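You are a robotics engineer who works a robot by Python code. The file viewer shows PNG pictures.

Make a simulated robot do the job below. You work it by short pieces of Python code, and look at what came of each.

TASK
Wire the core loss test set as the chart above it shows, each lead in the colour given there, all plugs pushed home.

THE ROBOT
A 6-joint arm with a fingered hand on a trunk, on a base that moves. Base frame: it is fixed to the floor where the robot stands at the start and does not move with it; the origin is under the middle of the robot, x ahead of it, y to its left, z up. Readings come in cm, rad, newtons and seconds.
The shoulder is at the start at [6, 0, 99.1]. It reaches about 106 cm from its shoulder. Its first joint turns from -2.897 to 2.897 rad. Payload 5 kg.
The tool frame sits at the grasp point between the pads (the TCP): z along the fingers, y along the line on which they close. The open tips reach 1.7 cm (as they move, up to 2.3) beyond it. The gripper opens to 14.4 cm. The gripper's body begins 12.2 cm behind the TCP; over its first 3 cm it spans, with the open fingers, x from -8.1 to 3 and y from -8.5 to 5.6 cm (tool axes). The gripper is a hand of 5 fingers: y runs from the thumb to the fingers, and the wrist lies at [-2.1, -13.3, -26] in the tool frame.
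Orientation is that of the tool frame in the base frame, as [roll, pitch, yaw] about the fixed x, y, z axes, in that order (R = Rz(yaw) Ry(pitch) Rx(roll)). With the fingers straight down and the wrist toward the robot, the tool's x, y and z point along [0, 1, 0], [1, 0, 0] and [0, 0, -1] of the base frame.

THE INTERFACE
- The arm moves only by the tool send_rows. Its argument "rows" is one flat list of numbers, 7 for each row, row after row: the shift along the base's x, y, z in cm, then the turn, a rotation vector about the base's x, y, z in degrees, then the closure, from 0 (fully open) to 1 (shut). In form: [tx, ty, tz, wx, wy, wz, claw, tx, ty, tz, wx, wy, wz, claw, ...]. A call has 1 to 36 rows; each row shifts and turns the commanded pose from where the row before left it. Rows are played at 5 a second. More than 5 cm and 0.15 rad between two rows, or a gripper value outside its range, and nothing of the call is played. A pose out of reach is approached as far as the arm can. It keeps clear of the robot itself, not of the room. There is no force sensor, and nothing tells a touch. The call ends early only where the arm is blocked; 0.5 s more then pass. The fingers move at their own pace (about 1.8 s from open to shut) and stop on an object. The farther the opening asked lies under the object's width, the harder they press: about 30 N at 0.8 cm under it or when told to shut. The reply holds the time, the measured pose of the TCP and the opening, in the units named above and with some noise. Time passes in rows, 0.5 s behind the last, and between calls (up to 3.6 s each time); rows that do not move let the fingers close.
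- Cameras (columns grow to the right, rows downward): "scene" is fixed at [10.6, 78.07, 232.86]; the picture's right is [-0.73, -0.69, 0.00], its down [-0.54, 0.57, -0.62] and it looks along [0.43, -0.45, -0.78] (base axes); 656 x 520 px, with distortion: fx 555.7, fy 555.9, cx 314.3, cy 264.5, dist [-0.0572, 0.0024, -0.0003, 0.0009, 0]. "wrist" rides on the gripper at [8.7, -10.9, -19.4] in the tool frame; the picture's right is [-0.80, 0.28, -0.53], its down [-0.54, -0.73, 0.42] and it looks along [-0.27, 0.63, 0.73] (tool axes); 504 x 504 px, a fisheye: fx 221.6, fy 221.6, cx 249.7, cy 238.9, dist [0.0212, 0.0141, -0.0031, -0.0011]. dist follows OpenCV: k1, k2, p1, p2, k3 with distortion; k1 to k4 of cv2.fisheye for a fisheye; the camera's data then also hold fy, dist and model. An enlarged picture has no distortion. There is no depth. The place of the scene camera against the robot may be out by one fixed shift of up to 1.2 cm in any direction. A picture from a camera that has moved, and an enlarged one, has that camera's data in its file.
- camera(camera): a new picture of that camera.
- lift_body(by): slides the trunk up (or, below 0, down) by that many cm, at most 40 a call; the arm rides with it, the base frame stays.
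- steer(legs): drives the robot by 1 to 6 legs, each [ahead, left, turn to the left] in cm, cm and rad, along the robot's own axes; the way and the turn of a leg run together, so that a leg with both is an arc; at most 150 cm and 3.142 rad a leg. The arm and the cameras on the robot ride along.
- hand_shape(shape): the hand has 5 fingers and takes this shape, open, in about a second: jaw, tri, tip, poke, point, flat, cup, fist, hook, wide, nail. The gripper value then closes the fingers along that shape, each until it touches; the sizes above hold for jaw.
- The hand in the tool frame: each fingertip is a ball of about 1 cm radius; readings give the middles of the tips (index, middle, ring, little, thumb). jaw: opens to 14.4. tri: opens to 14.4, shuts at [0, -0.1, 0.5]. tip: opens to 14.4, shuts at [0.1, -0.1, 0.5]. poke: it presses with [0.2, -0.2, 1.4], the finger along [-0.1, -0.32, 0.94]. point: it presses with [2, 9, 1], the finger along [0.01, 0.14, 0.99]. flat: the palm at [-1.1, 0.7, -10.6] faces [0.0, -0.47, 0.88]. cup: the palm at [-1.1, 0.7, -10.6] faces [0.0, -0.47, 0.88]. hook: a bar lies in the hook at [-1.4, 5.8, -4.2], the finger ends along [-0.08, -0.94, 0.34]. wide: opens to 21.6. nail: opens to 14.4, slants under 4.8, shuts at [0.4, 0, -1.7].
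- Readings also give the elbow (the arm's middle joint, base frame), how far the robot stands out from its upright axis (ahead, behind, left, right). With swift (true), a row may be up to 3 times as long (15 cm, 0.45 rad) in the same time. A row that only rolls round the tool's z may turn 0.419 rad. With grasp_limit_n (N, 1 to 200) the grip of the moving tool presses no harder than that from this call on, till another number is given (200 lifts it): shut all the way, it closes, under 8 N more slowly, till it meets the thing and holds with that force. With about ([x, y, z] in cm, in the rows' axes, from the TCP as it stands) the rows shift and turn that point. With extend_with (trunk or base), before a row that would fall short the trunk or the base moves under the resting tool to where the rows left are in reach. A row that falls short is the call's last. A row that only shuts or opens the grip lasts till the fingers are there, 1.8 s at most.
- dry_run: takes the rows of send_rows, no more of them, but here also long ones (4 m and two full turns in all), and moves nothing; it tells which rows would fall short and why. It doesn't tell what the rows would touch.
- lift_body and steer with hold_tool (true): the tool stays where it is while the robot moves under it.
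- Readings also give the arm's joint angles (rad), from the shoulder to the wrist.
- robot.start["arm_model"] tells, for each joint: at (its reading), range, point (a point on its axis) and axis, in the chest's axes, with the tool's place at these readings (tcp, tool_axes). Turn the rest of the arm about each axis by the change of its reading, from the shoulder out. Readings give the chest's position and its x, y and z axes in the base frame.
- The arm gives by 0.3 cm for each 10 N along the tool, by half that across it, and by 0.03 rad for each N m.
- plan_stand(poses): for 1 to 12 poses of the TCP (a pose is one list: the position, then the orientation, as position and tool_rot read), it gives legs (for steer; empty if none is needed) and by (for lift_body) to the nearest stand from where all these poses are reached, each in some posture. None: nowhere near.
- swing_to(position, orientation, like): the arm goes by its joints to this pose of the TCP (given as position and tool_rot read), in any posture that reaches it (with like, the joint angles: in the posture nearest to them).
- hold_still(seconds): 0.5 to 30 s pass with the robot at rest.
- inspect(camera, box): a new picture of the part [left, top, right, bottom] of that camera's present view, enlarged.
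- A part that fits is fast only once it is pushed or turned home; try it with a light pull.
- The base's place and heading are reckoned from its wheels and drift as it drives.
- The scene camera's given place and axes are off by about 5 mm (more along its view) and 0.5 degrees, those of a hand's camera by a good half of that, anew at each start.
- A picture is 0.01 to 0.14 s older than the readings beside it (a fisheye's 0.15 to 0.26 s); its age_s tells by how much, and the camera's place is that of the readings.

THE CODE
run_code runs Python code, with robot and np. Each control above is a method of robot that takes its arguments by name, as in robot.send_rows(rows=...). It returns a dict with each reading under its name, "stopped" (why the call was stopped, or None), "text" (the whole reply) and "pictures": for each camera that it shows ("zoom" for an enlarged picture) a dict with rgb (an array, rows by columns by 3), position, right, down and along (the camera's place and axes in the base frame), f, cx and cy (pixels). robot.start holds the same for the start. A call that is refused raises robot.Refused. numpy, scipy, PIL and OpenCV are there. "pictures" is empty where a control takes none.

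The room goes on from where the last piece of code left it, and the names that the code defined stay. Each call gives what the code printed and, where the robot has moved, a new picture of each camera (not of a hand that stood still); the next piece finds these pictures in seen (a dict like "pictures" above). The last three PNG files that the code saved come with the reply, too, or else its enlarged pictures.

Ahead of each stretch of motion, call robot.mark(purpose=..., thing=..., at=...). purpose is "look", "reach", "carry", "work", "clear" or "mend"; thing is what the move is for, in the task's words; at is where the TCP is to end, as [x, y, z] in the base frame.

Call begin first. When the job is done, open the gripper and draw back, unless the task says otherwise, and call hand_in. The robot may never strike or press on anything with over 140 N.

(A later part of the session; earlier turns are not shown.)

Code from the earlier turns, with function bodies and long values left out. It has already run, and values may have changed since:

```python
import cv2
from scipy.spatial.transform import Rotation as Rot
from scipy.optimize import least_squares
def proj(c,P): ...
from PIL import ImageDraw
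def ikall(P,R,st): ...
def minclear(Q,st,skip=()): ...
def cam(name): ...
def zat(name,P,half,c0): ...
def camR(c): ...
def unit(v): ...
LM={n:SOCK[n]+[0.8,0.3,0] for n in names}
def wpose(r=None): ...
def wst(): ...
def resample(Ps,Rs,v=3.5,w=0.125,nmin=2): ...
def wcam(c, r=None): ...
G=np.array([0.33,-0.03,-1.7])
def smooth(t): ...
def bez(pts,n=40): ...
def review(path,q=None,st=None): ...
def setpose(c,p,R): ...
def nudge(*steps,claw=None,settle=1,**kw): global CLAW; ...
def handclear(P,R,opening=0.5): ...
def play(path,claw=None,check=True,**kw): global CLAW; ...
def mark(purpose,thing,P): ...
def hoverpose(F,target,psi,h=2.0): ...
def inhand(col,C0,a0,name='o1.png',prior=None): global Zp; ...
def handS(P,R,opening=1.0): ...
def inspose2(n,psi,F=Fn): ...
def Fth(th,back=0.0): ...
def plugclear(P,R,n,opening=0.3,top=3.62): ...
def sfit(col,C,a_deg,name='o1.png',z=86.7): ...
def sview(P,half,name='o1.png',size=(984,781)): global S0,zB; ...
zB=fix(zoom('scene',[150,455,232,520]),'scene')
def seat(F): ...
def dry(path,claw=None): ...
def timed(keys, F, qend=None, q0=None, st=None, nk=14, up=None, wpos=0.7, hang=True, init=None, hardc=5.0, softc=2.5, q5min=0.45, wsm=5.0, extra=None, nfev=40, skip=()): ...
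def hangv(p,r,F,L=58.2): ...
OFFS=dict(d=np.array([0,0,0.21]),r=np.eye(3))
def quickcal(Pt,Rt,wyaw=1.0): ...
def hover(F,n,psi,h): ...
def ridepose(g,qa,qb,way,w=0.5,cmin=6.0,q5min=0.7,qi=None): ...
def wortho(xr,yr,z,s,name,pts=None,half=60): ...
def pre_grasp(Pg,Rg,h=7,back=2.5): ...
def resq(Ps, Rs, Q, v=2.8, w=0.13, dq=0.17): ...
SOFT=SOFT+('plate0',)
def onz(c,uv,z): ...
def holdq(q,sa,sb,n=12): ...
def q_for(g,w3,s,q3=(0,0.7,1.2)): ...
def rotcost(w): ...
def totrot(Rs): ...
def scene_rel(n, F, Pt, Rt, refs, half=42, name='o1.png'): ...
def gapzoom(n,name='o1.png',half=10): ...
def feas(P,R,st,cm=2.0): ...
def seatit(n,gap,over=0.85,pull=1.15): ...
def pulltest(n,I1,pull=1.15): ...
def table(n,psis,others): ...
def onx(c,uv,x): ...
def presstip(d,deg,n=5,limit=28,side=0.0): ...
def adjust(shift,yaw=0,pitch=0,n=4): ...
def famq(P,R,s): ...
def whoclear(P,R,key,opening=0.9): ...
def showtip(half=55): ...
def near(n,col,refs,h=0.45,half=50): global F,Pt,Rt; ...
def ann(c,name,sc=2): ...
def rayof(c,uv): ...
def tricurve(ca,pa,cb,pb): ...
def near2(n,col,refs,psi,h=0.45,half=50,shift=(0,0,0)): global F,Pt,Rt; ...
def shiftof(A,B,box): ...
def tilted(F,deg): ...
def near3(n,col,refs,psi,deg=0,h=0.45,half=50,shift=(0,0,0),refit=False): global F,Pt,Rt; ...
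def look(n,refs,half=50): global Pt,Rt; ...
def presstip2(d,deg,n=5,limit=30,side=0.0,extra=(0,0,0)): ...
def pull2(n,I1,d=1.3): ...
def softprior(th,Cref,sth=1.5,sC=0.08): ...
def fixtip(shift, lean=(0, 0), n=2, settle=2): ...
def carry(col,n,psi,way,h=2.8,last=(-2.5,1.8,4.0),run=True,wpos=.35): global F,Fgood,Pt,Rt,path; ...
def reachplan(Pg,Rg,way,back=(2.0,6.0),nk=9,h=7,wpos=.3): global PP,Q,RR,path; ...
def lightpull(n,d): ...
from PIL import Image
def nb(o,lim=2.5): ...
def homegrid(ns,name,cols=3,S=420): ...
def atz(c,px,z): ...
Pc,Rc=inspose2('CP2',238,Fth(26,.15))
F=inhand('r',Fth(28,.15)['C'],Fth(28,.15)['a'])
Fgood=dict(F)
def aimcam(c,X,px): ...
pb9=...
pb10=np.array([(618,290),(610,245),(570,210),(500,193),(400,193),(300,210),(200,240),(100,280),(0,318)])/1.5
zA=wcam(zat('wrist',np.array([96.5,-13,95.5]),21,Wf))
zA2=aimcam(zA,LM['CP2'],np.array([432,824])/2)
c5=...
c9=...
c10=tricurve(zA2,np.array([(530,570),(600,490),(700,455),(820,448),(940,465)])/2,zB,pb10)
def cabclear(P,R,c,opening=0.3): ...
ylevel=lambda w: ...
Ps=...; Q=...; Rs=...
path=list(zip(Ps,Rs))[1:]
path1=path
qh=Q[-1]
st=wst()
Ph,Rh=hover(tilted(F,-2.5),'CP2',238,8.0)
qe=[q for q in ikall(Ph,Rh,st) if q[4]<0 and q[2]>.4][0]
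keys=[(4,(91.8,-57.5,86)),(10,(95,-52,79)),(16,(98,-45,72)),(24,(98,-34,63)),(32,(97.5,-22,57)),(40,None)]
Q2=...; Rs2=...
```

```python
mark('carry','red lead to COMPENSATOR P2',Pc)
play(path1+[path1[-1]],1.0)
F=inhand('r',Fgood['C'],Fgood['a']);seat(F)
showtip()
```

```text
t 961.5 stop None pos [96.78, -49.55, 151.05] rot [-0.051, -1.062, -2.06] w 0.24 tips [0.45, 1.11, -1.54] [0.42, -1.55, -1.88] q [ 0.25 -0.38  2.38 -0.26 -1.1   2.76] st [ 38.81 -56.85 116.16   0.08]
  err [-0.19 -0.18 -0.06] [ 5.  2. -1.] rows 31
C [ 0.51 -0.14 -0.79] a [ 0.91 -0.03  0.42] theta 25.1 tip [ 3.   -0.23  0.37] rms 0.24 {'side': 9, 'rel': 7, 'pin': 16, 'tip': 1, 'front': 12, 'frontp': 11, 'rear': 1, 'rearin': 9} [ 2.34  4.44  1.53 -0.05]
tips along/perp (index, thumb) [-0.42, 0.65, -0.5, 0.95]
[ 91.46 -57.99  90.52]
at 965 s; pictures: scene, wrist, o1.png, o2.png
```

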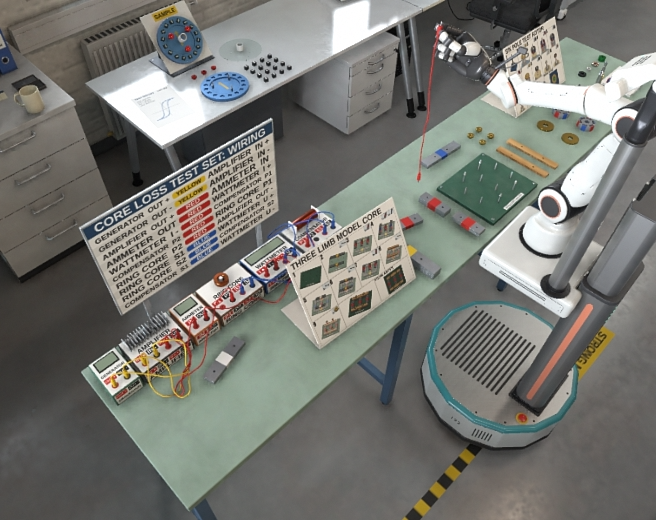

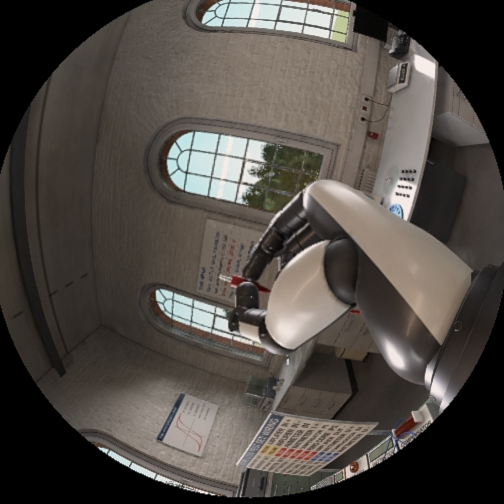

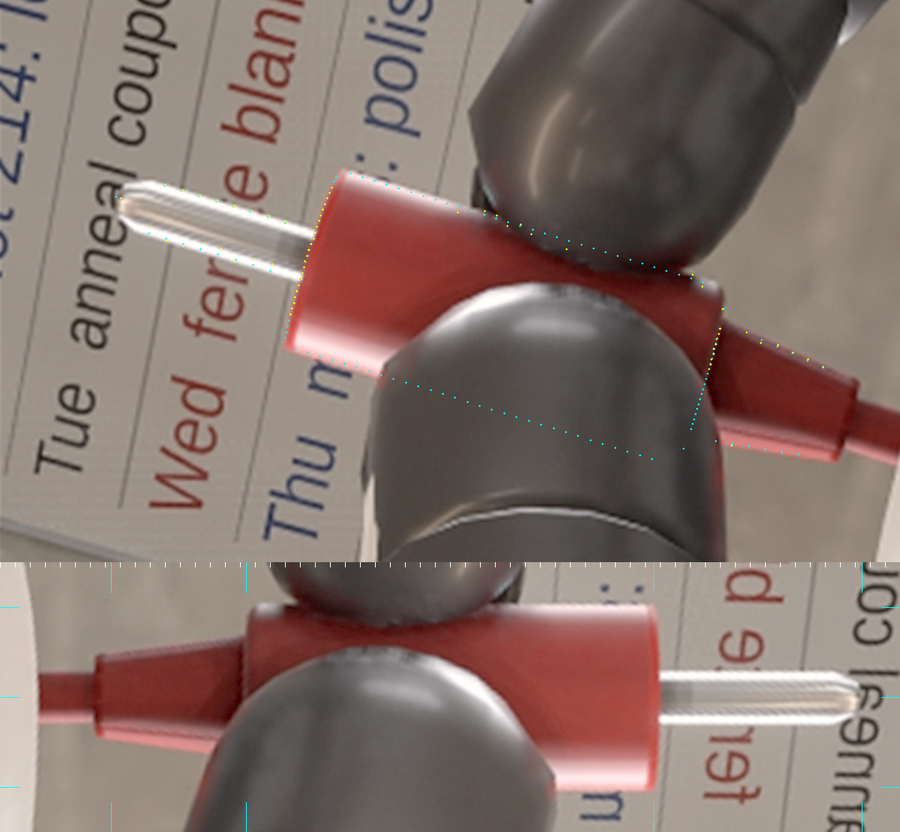

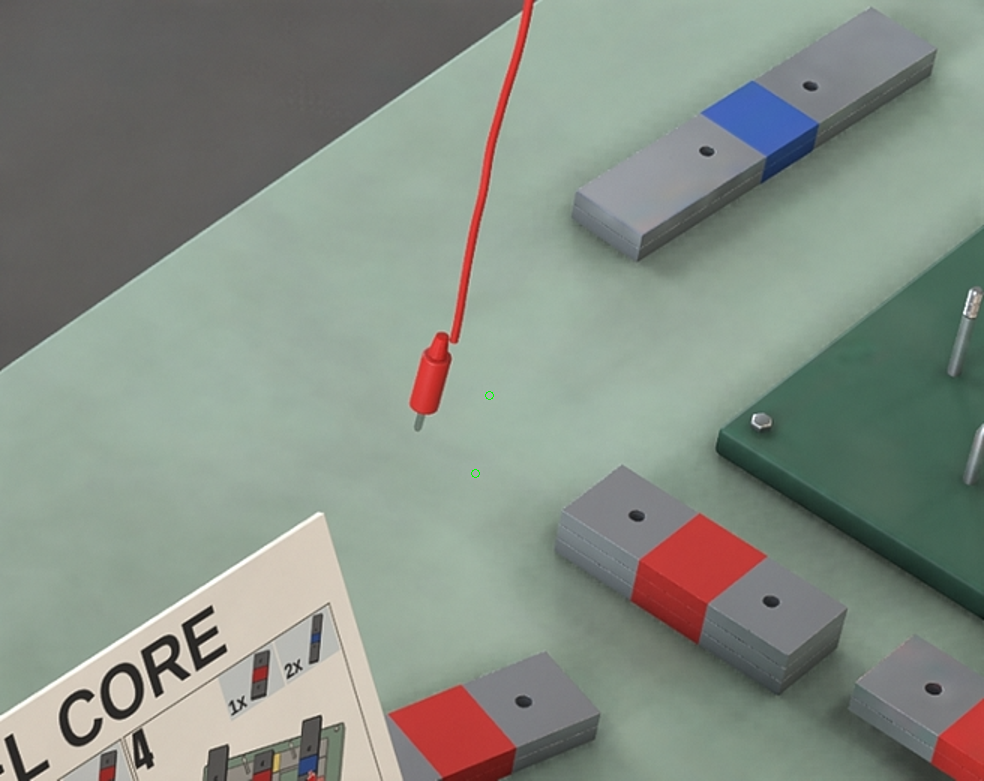

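```python
showtip()
Wf=wcam(cam('wrist'));P,R=wpose();V=hangv(P[None],R[None],F)[0];print(proj(Wf,V))
```

```text
[ 91.46 -57.99  90.52]
[540.23 338.14]
at 972 s; pictures: o2.png
```

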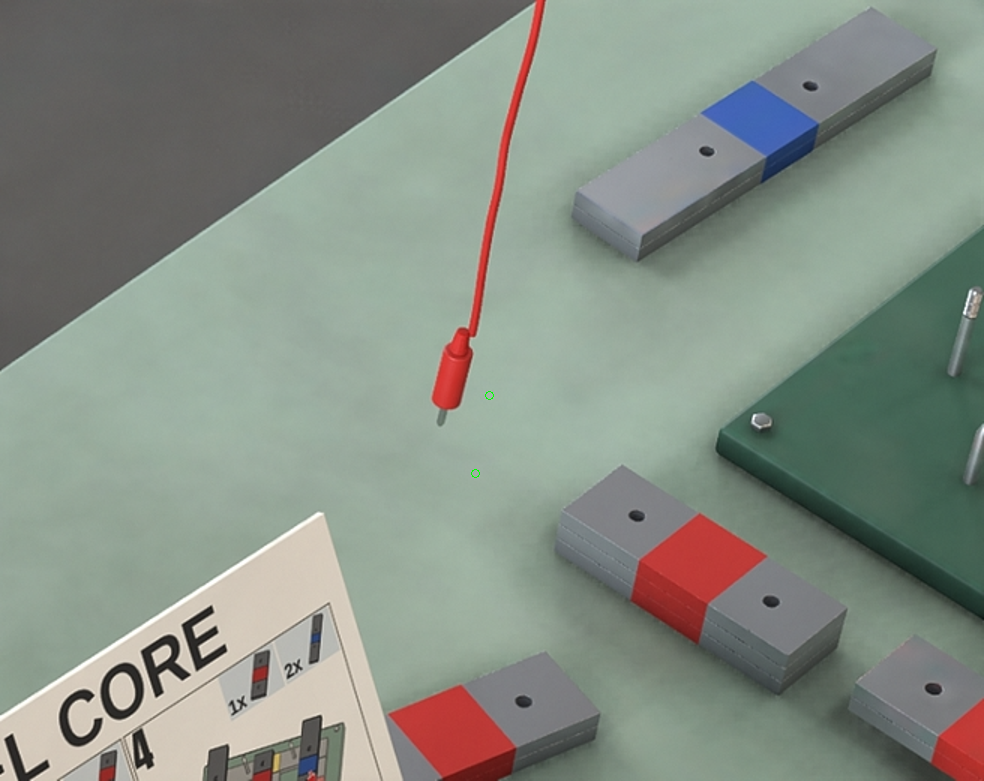

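```python
def tipnow(V,half=55):
    sview(V,half,'o2.png');I=zB['rgb'].astype(float);m=(I[...,0]>140)&(I[...,1]<80)&(I[...,2]<80);m[290:]=False;m[:150]=False;m[:,380:]=False
    m=cv2.erode(m.astype(np.uint8),np.ones((9,9)));v,u=np.nonzero(m);return np.array([u.mean(),v.mean()])
for i in range(8):
    px=tipnow(V);print(px.round(1),atz(zB,px,V[2]+2.0).round(1))
```

```text
[325.9 238.1] [ 91.7 -57.9  92.5]
[325.9 238. ] [ 91.7 -57.9  92.5]
[325.9 238. ] [ 91.7 -57.9  92.5]
[325.9 238.1] [ 91.7 -57.9  92.5]
[325.9 238.2] [ 91.7 -57.9  92.5]
[325.9 238. ] [ 91.7 -57.9  92.5]
[325.9 238.1] [ 91.7 -57.9  92.5]
[325.9 238. ] [ 91.7 -57.9  92.5]
at 973 s; pictures: o2.png
```

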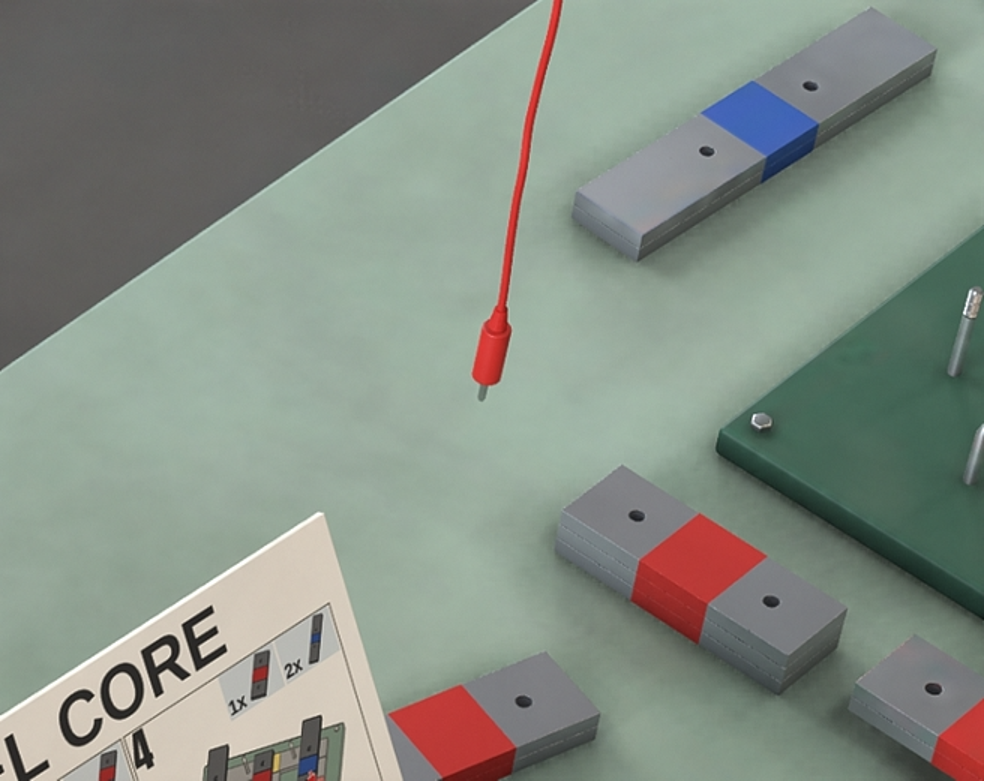

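```python
st=wst();Fh=Fth(26,.12);Fh.update(C=F['C'],a=unit(F['a']+Fgood['a']));Fh['tip']=Fh['C']+2.746*Fh['a'];F=Fh;Fgood=dict(F)
Ph,Rh=hover(tilted(F,-1.5),'CP2',236,7.0);qe=[q for q in ikall(Ph,Rh,st) if q[4]<0 and q[2]>.4][0]
keys=[(4,(90.4,-58.6,86.8)),(10,(94,-53,80)),(16,(97.5,-46,73)),(24,(98.5,-35,64.5)),(32,(98,-22.5,58.5)),(40,None)]
Ps2,Rs2,Q2=timed(keys,F,qe,up=([0,6,14,40],[6,4,0,0]),extra=ylevel(5),init=[(20,[-0.05,0.26,1.58,-1.83,-1.31,2.68])],nfev=60)
path=list(zip(Ps2,Rs2))[1:];ok=review(path) and dry(path,1.0)
print(min(cabclear(p,r,c9[[0,1,3,4,9],1:])[0] for p,r in path))
if ok:
    mark('carry','red lead to COMPENSATOR P2',Pc);play(path+[path[-1]],1.0)
    sview([96,-38,90],70,'o1.png')
```

```text
cost 20.8 err 0.3 step 2.2 turn 0.131
0 g [ 91. -59. 150.] V [ 91. -58.  91.] pin [-0. -0.  1.] [ 0.25 -0.38  2.38 -0.26 -1.1   2.76]
4 g [ 90. -59. 147.] V [ 91. -59.  87.] pin [0. 0. 1.] [ 0.32 -0.36  2.42 -0.37 -1.17  2.82]
8 g [ 92. -55. 142.] V [ 92. -55.  82.] pin [0.1 0.3 1. ] [ 0.35 -0.24  2.31 -0.68 -1.24  2.86]
12 g [ 95. -49. 137.] V [ 95. -51.  78.] pin [-0.   0.7  0.8] [ 0.29 -0.05  2.03 -1.12 -1.28  2.86]
16 g [ 96. -43. 131.] V [ 97. -46.  73.] pin [-0.3  0.9  0.4] [ 0.15  0.12  1.75 -1.54 -1.3   2.84]
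20 g [ 96. -38. 125.] V [ 98. -41.  68.] pin [-0.6  0.8  0. ] [-0.03  0.23  1.58 -1.86 -1.29  2.69]
24 g [ 95. -32. 120.] V [ 98. -35.  64.] pin [-0.8  0.5 -0.3] [-0.2   0.3   1.53 -2.03 -1.23  2.35]
28 g [ 94. -27. 115.] V [ 98. -29.  61.] pin [-0.8  0.1 -0.6] [-0.32  0.35  1.57 -2.03 -1.15  1.83]
32 g [ 94. -21. 110.] V [ 98. -23.  58.] pin [-0.6 -0.2 -0.8] [-0.38  0.43  1.61 -1.84 -1.13  1.17]
36 g [ 95. -16. 105.] V [ 99. -17.  56.] pin [-0.2 -0.2 -1. ] [-0.38  0.6   1.59 -1.51 -1.24  0.47]
40 g [ 96. -13. 102.] V [100. -15.  55.] pin [ 0.  0. -1.] [-0.38  0.76  1.54 -1.27 -1.38  0.03]
40 g [ 96. -13. 102.] V [100. -15.  55.] pin [ 0.  0. -1.] [-0.38  0.76  1.54 -1.27 -1.38  0.03]
ok True 40 / 40 qend [-0.38  0.76  1.54 -1.27 -1.38  0.03] min|q5| 1.11 maxstep [0.05 0.05 0.08 0.11 0.04 0.18] lim 0.14 {'card': 6.2, 'coil': 6.6, 'pCP1': 4.5, 'pCS1': 3.6, 'pCS2': 5.0}
3.2
t 982.6 stop None pos [97.7, -3.18, 101.96] rot [3.073, 1.125, -2.132] w 0.11 tips [0.51, 0.97, -1.53] [0.47, -1.41, -1.66] q [-0.38  0.75  1.55 -1.27 -1.38  0.02] st [ 38.97 -56.67 116.15   0.08]
  err [ 0.14  0.23 -0.05] [ 1. -3. -2.] rows 41
at 983 s; pictures: scene, wrist, o1.png
```

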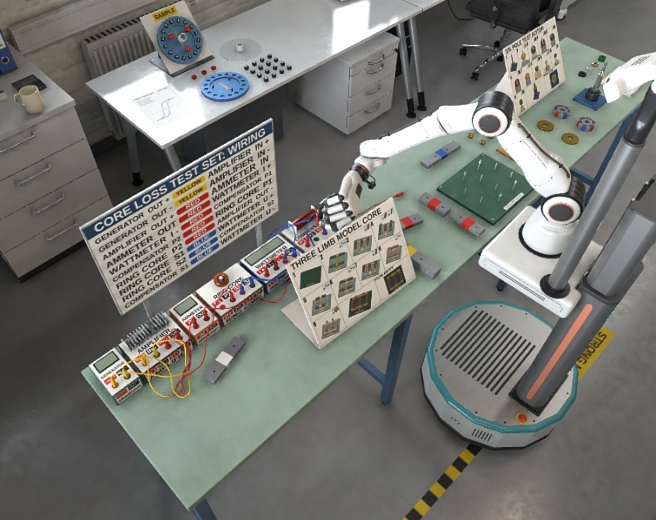

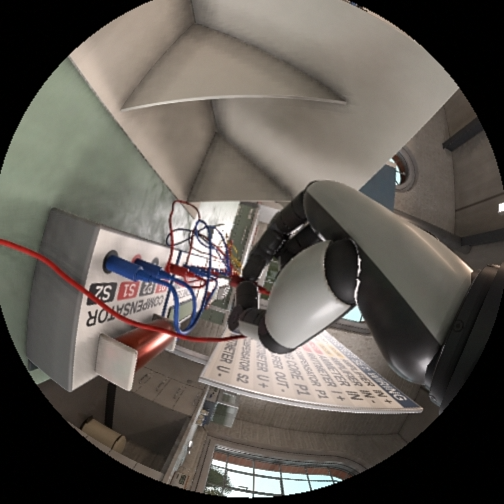

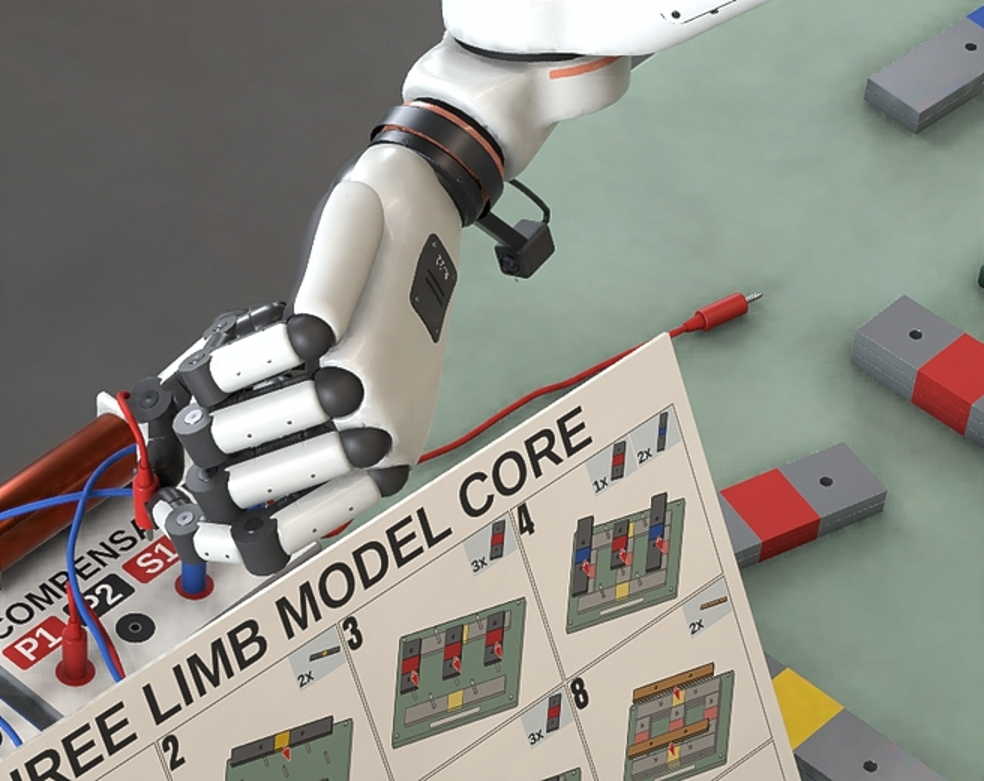

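```python
Ff=sfit('r',atz(zB,np.array([720,312])/1.5,86.6)[:2],255,'o3.png',z=86.6)
F=inhand('r',Fgood['C'],Fgood['a']);seat(F)
Wf=wcam(cam('wrist'));zA=wcam(zat('wrist',np.array([98,-17,94.]),60,Wf));I=Image.fromarray(zA['rgb']).resize((1008,1008),Image.BICUBIC);D=ImageDraw.Draw(I)
for n in ('CP1','CP2','CS1','CS2'):
    for h,r in((0,.96),(0,.6),(2.71,.6)):
        for ph in np.linspace(0,6.28,24):
            u,v=(proj(zA,LM[n]+[r*np.cos(ph),r*np.sin(ph),h])+.5)*2;D.ellipse([u-1,v-1,u+1,v+1],fill='yellow')
I.save('o2.png')
```

```text
r [ 93.21 -54.25  86.6 ] az -104.6 [66] [0.22]
C [ 0.58 -0.13 -0.7 ] a [ 0.93 -0.03  0.37] theta 21.8 tip [ 3.13 -0.21  0.32] rms 0.32 {'side': 17, 'rel': 10, 'pin': 15, 'tip': 1, 'front': 18, 'frontp': 11, 'rear': 1, 'rearin': 2} [ 4.49  4.64  1.79 -0.08]
tips along/perp (index, thumb) [-0.4, 0.74, -0.42, 0.85]
at 983 s; pictures: o3.png, o1.png, o2.png
```

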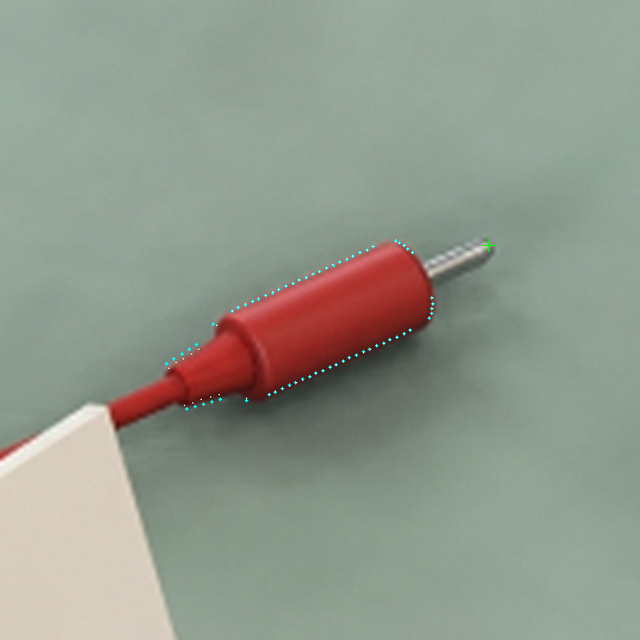

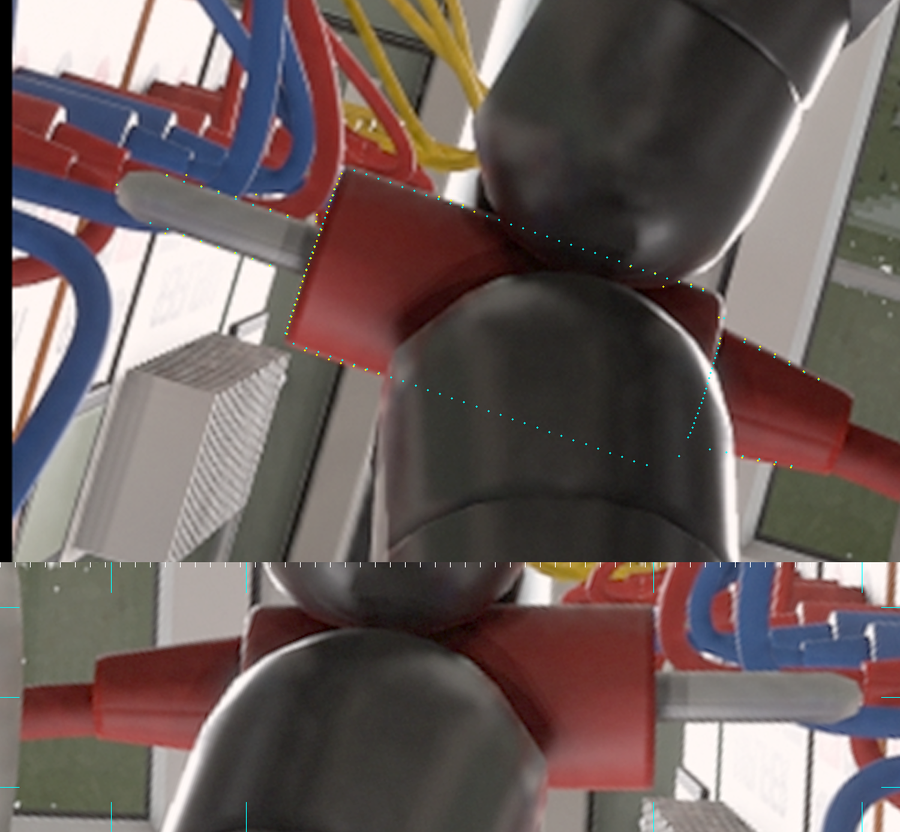

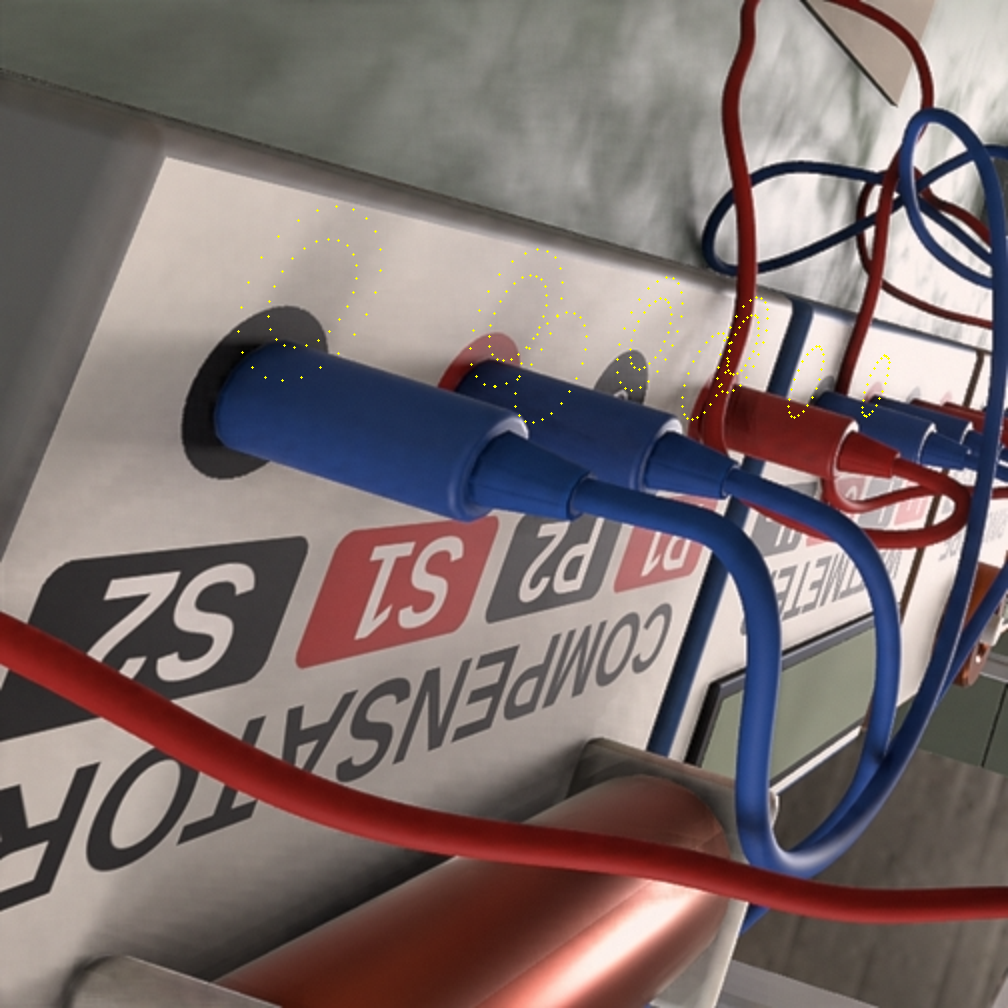

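```python
Fgood=dict(F)
def handfit(c,pts,sp=1.5,sr=(0.004,0.004,0.02),apply=True):
    # pts: (world point, pixel); the hand's pose is corrected about the TCP
    P,R=wpose();ob=[(np.array(X,float),*rayof(c,np.array(px,float))) for X,px in pts]
    def res(x):
        Rr=Rot.from_rotvec(x[3:]).as_matrix();return np.concatenate([(unit(X-(P+x[:3]+Rr@(o-P)))-Rr@d)/0.0012 for X,o,d in ob]+[x[:3]/[sp,sp,0.3],x[3:]/sr])
    f=least_squares(res,np.zeros(6));print('handfit',f.x.round(3),'sd',np.sqrt(np.diag(np.linalg.inv(f.jac.T@f.jac))).round(3),'cost %.1f'%f.cost)
    return P+f.x[:3],Rot.from_rotvec(f.x[3:]).as_matrix()@R
pts=[(LM['CS2'],(255,392)),(LM['CS2']+[0,0,3.62],(579,497)),(LM['CS1']+[0,0,3.62],(728,482)),(LM['CP1']+[0,0,3.62],(895,460)),(LM['CP2'],(618,402)),(LM['U-']+[0,0,3.62],(968,453))]
Pt,Rt=handfit(zA,[(X,(np.array(p)+.5)/2-.5) for X,p in pts])
for psi in (228,232,236,240,244):
  for dg in (0,3):
    P,R=hoverpose(tilted(F,dg),'CP2',psi,-1.39);o,pl=handclear(P,R,0.2)
    print(psi,dg,nb(o,1.5),{n:np.round(plugclear(P,R,n,0.2),2).tolist() for n in('CS1','CS2')},whoclear(P,R,'coil',.2)[0])
```

```text
handfit [-1.21  0.26  0.04 -0.   -0.    0.01] sd [0.03 0.08 0.04 0.   0.   0.  ] cost 3.8
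228 0 {'boxes': 1.0, 'pCS1': -0.0, 'pCS2': -1.3} {'CS1': [0.18, 7.0], 'CS2': [-0.9, 10.0]} (8, 1.66)
228 3 {'boxes': 1.0, 'pCS1': 0.1, 'pCS2': -1.1} {'CS1': [0.37, 7.0], 'CS2': [-0.65, 10.0]} (8, 1.52)
232 0 {'boxes': 1.0, 'coil': 1.4, 'pCS1': 0.2, 'pCS2': -0.7} {'CS1': [0.41, 7.0], 'CS2': [-0.36, 10.0]} (8, 1.39)
232 3 {'boxes': 1.0, 'coil': 1.3, 'pCS1': 0.4, 'pCS2': -0.5} {'CS1': [0.6, 7.0], 'CS2': [-0.14, 10.0]} (8, 1.25)
236 0 {'boxes': 1.0, 'coil': 1.1, 'pCS1': 0.3, 'pCS2': -0.2} {'CS1': [0.64, 7.0], 'CS2': [0.19, 10.0]} (8, 1.12)
236 3 {'boxes': 1.0, 'coil': 1.0, 'pCS1': 0.3, 'pCS2': -0.5} {'CS1': [0.82, 7.0], 'CS2': [0.4, 10.0]} (8, 1.0)
240 0 {'boxes': 1.0, 'coil': 0.9, 'pCS1': 0.1, 'pCS2': -0.1} {'CS1': [0.87, 7.0], 'CS2': [0.5, 11.0]} (8, 0.87)
240 3 {'boxes': 1.0, 'coil': 0.8, 'pCS1': 0.1, 'pCS2': -0.4} {'CS1': [1.05, 7.0], 'CS2': [0.52, 11.0]} (8, 0.77)
244 0 {'boxes': 1.0, 'coil': 0.6, 'pCS1': -0.1, 'pCS2': -0.1} {'CS1': [0.76, 13.0], 'CS2': [0.53, 11.0]} (8, 0.64)
244 3 {'boxes': 1.0, 'coil': 0.5, 'pCS1': -0.1, 'pCS2': -0.4} {'CS1': [0.92, 13.0], 'CS2': [0.57, 11.0]} (8, 0.55)
at 983 s; pictures: none, as the robot has not moved
```

```python
P,R=wpose();quickcal(Pt,Rot.from_rotvec([0,0,0.015]).as_matrix()@R);OFFS['r']=np.eye(3);print(OFFS)
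Pn,Rn=hover(tilted(F,1.0),'CP2',239,0.6);P,R=wpose()
Ps=bez([P,Pn+[0,0,5.5],Pn+[0,0,3],Pn],20)
path=resample(Ps,[Rot.from_rotvec(smooth(min(1,1.8*t))*Rot.from_matrix(Rn@R.T).as_rotvec()).as_matrix()@R for t in np.linspace(0,1,20)],v=1.0,w=0.04)
print(np.round([p+r@F['tip']-LM['CP2'] for p,r in path],2));print([round(min(plugclear(p,r,n,.2)[0] for p,r in path),2) for n in('CP1','CS1','CS2')])
mark('carry','red lead to COMPENSATOR P2',hoverpose(F,'CP2',239,-1.39)[0])
play(path+[path[-1]]*2,1.0)
Fn=inhand('r',F['C'],F['a'],'o3.png')
look('CP2',['CP1'])
```

```text
stand 14 [ 0.73 -7.8  -0.1   0.    0.   -0.08] [ 33.29 -59.69 116.05  -0.  ]
{'d': array([0.  , 0.  , 0.04]), 'r': array([[1., 0., 0.],
       [0., 1., 0.],
       [0., 0., 1.]])}
[[-0.99  0.26  6.69]
 [-0.56  0.13  6.06]
 [-0.23  0.07  5.08]
 [-0.09  0.03  4.07]
 [-0.03  0.01  3.07]
 [-0.01  0.    2.06]
 [-0.    0.    1.23]
 [-0.    0.    0.72]
 [ 0.    0.    0.56]]
[np.float64(2.86), np.float64(1.26), np.float64(1.56)]
t 985.0 stop None pos [98.79, -3.66, 95.74] rot [3.067, 1.165, -2.096] w 0.0 tips [0.51, 0.97, -1.53] [0.29, -1.42, -1.74] q [-0.35  0.91  1.47 -1.23 -1.45 -0.07] st [ 38.97 -56.68 116.15   0.08]
  err [-0.02 -0.14  0.03] [-5.  6.  4.] rows 11
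C [ 0.68 -0.14 -0.88] a [ 0.98 -0.13  0.16] theta 9.3 tip [ 3.36 -0.5  -0.44] rms 0.46 {'side': 3, 'rel': 6, 'pin': 0, 'tip': 0, 'front': 0, 'frontp': 0, 'rear': 1, 'rearin': 4} [-0.81  0.    0.07  0.  ]
tip-socket [-0.03 -0.16  0.64] tilt 1.4
CP1 [0.06 0.09] 58 0.08
px/cm 148 right [-0.72 -0.69  0.  ]
picture right = world [ 1.   -0.06 -0.01]
at 985 s; pictures: scene, wrist, o3.png, o1.png, o2.png
```

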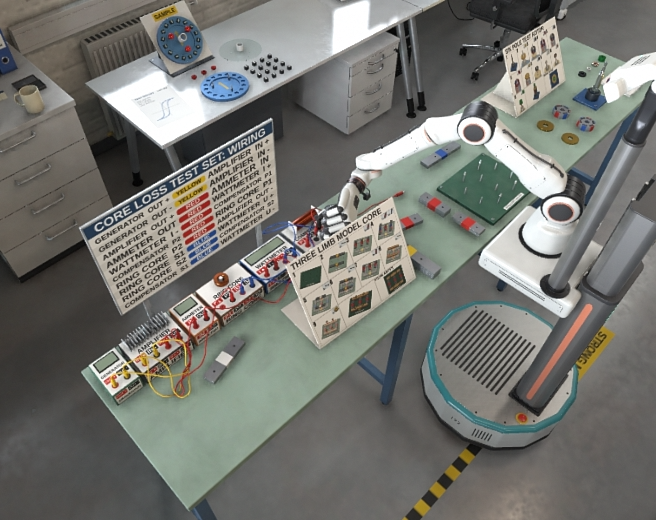

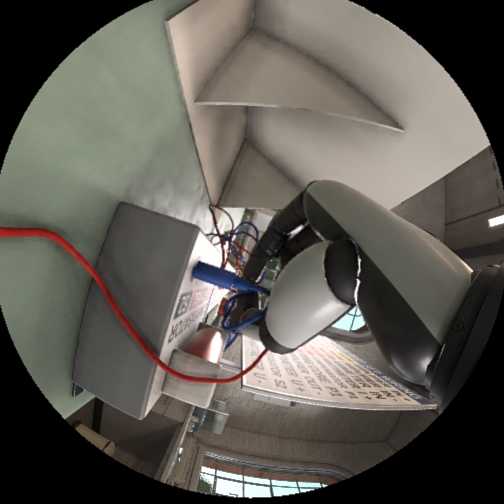

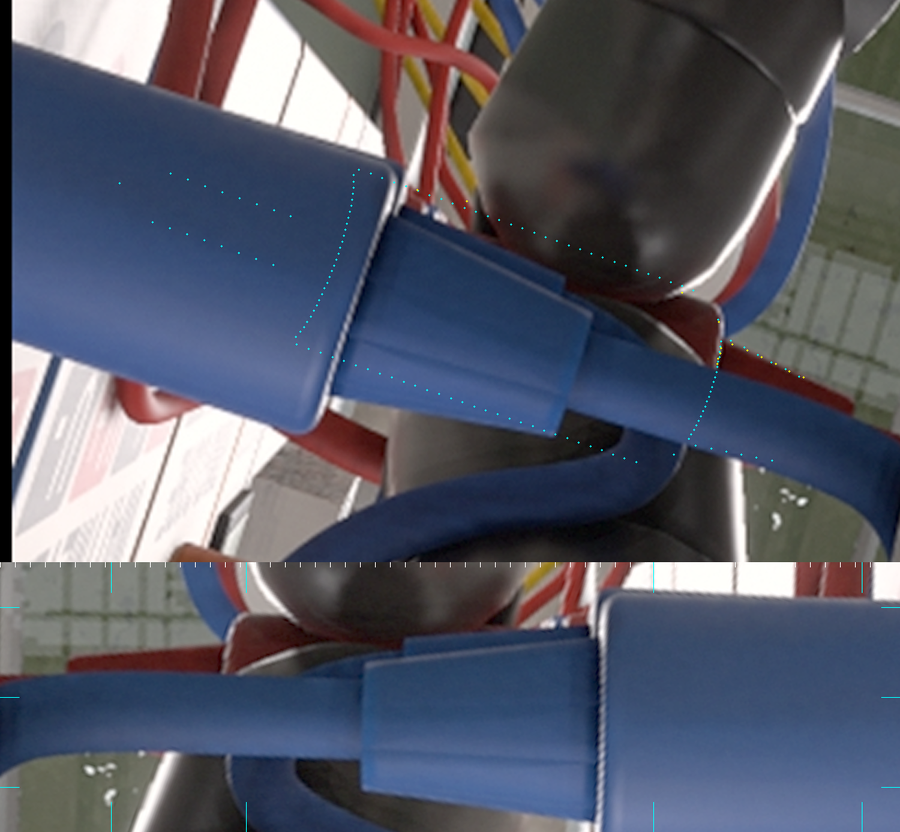

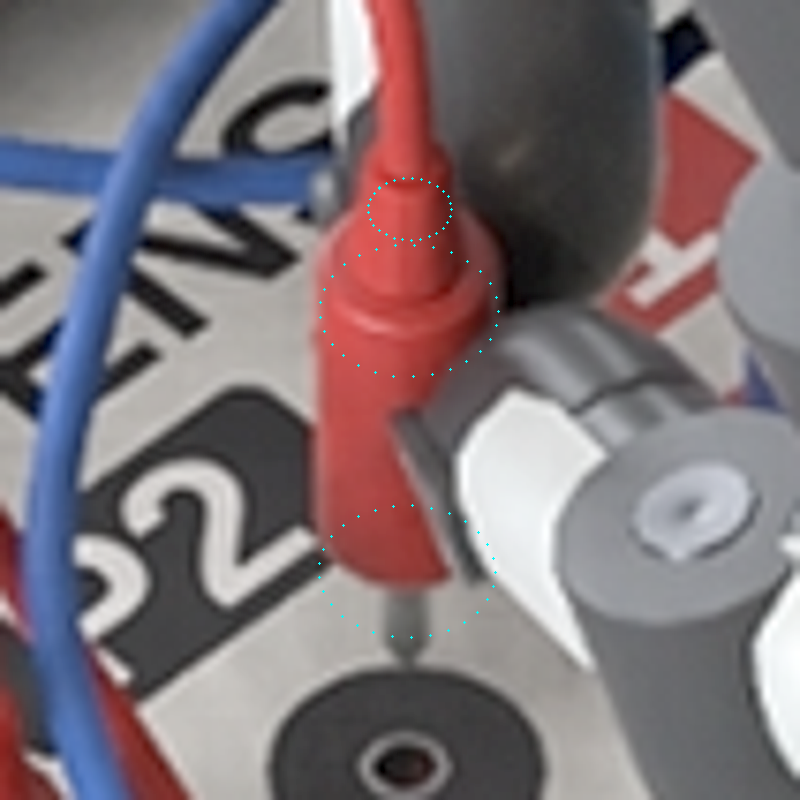

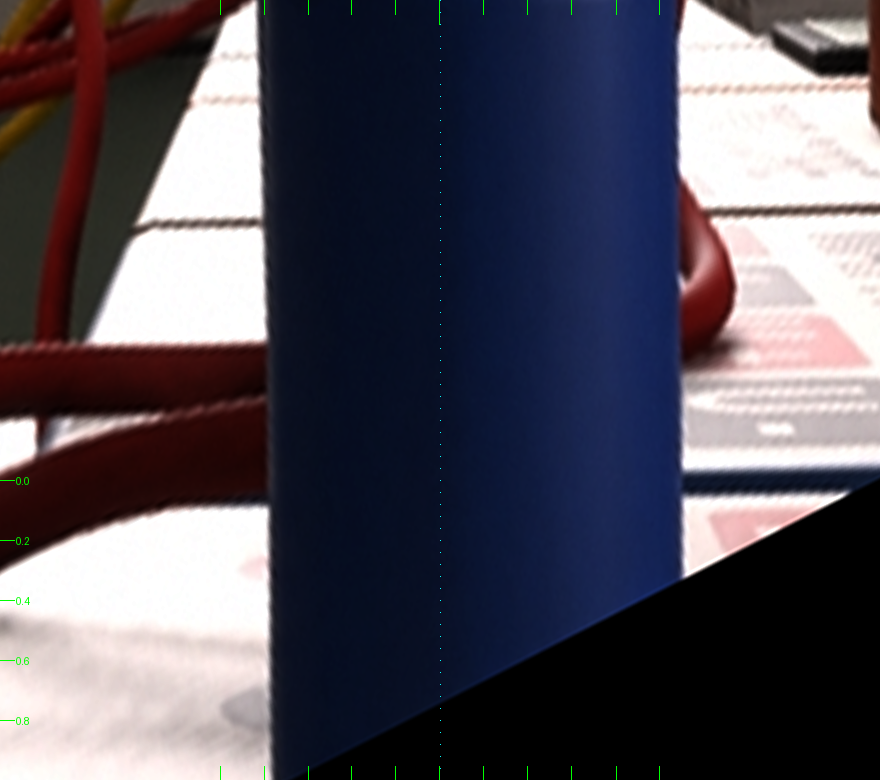

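```python
def wover(X,half,ns,Pt=None,Rt=None,name='o2.png',plug=True):
    global zA
    Wf=wcam(cam('wrist'));zA=wcam(zat('wrist',np.array(X,float),half,Wf));c=zA
    if Pt is not None:
        P,R=wpose();dR=Rt@R.T;c=setpose(zA,Pt+dR@(zA['position']-P),dR@camR(zA))
    im=zA['rgb'].astype(float);im=(255*np.clip(im/np.percentile(im,99),0,1)**0.7).astype(np.uint8)
    I=Image.fromarray(im).resize((1008,1008),Image.BICUBIC);D=ImageDraw.Draw(I)
    for n in ns:
        for h,r in((0,.96),(0,.6),(2.71,.6),(3.62,.27)):
            for ph in np.linspace(0,6.28,24):
                u,v=(proj(c,LM[n]+[r*np.cos(ph),r*np.sin(ph),h])+.5)*2;D.ellipse([u-1,v-1,u+1,v+1],fill='yellow')
    I.save(name)
wover(LM['CS2']+[0,0,1.8],45,['CS2','CS1'])
```

```text
at 985 s; pictures: o2.png
```

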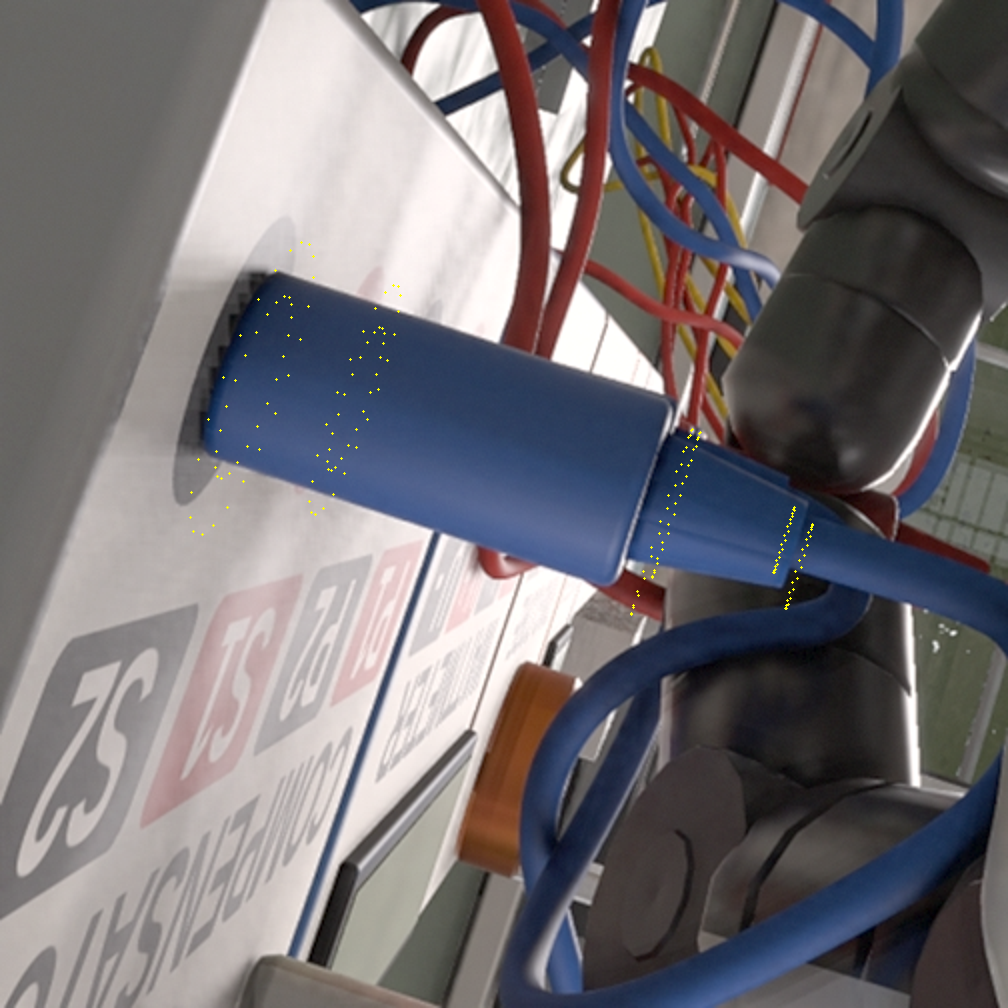

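```python
pts=[(LM['CS2'],(234,360)),(LM['CS2']+[0,0,2.71],(645,490)),(LM['CS2']+[0,0,3.62],(797,541))]
Pt,Rt=handfit(zA,[(X,(np.array(p)+.5)/2-.5) for X,p in pts],sp=0.3,sr=(.004,.004,.004));print(Pt+Rt@F['tip']-LM['CP2'],Rt@F['a'])
P,R=wpose();e0=np.array([0.18,-0.18,0.76]);OFFS['d']=LM['CP2']+e0-(P+R@F['tip']);print(OFFS['d'])
fixtip([-0.18,0.18,-0.4],n=2,settle=2)
look('CP2',['CP1']);wover(LM['CS2']+[0,0,1.8],45,['CS2'],Pt,Rt)
```

```text
handfit [ -0.96 -15.96   5.15  -0.03   0.     0.  ] sd [0.03 0.26 0.07 0.   0.   0.  ] cost 1386669.6
[ -1.   -16.2    5.76] [-0.02 -0.05 -1.  ]
[ 0.21 -0.02  0.17]
t 985.9 stop None pos [98.61, -3.65, 95.37] rot [3.071, 1.164, -2.093] w 0.0 tips [0.51, 0.97, -1.53] [0.29, -1.42, -1.74] q [-0.36  0.92  1.47 -1.23 -1.44 -0.08] st [ 38.96 -56.69 116.15   0.08]
tip-socket [ 0.   -0.16  0.39] tilt 1.5
CP1 [0.12 0.08] 59 0.08
px/cm 151 right [-0.72 -0.69  0.  ]
picture right = world [ 1.   -0.06 -0.01]
at 986 s; pictures: scene, wrist, o1.png, o2.png
```

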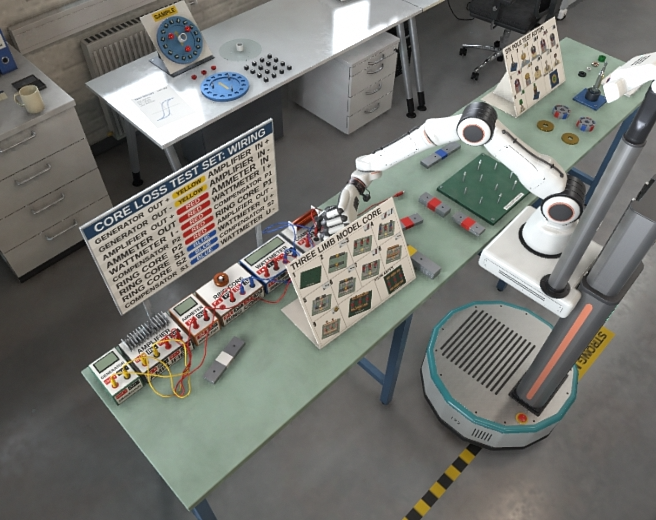

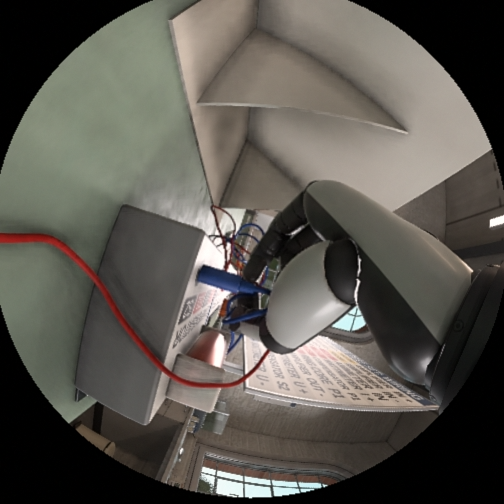

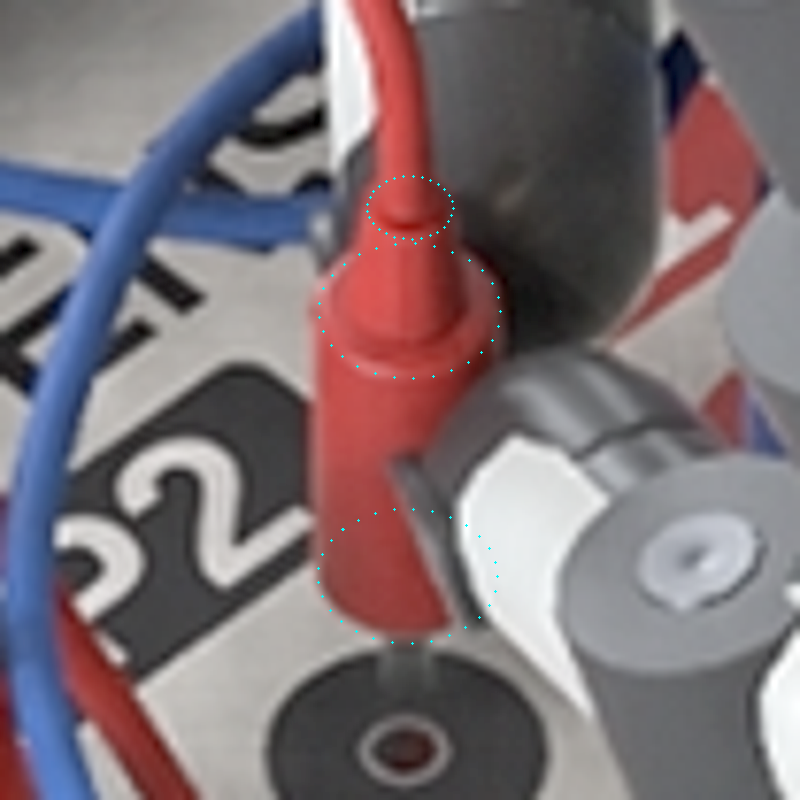

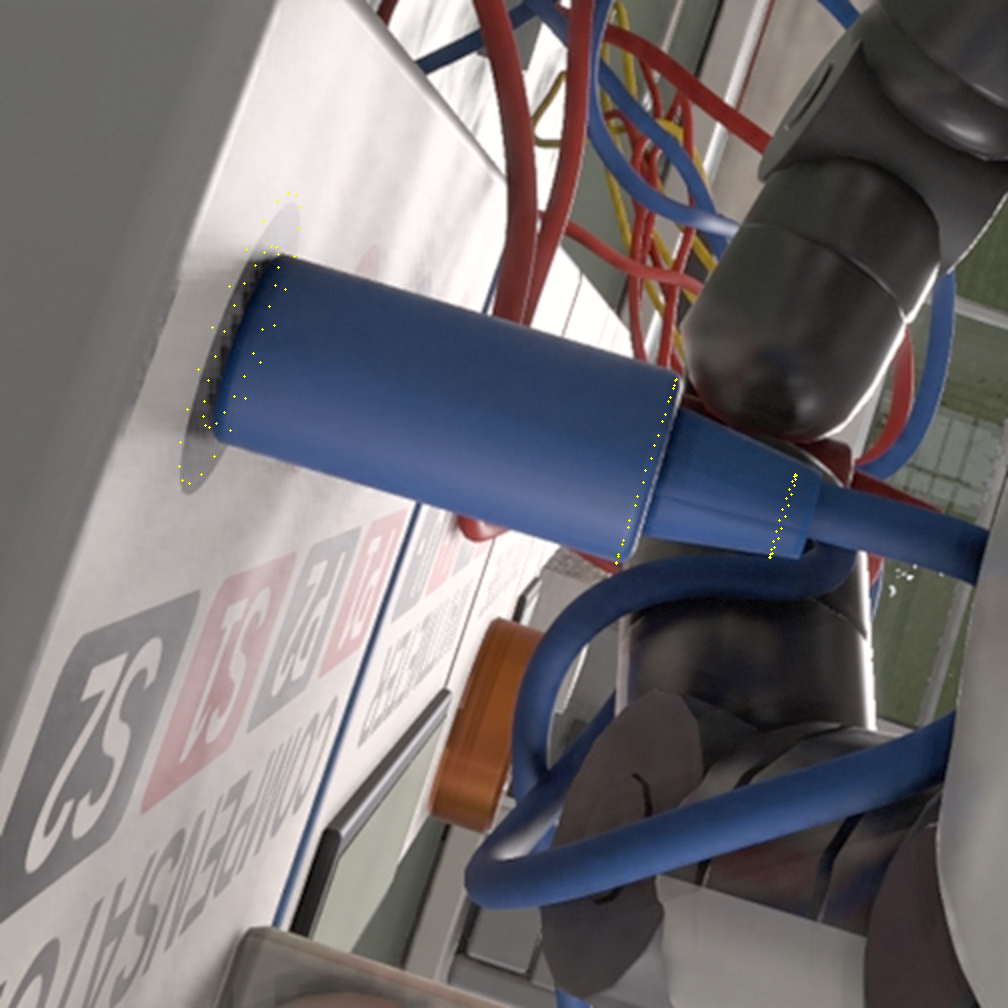

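```python
P,R=wpose();OFFS['d']=LM['CP2']+np.array([0.01,-0.01,0.35])-(P+R@F['tip']);print(OFFS['d'])
mark('work','red plug into COMPENSATOR P2',hoverpose(F,'CP2',239,-1.39)[0])
nudge([0,0,-.17],[0,0,-.2],[0,0,-.25],[0,0,-.27],[0,0,-.27],claw=1.0,settle=2)
look('CP2',['CP1']);wover(LM['CS2']+[0,0,1.8],45,['CS2'],Pt,Rt)
```

```text
[0.22 0.13 0.13]
t 987.4 stop None pos [98.65, -3.5, 94.45] rot [3.07, 1.156, -2.092] w 0.0 tips [0.51, 0.97, -1.53] [0.25, -1.42, -1.86] q [-0.36  0.94  1.45 -1.23 -1.44 -0.09] st [ 38.93 -56.7  116.15   0.08]
tip-socket [ 0.05  0.12 -0.56] tilt 1.9
CP1 [0.07 0.15] 45 0.1
px/cm 150 right [-0.72 -0.69  0.  ]
picture right = world [ 1.   -0.06 -0.02]
at 987 s; pictures: scene, wrist, o1.png, o2.png
```

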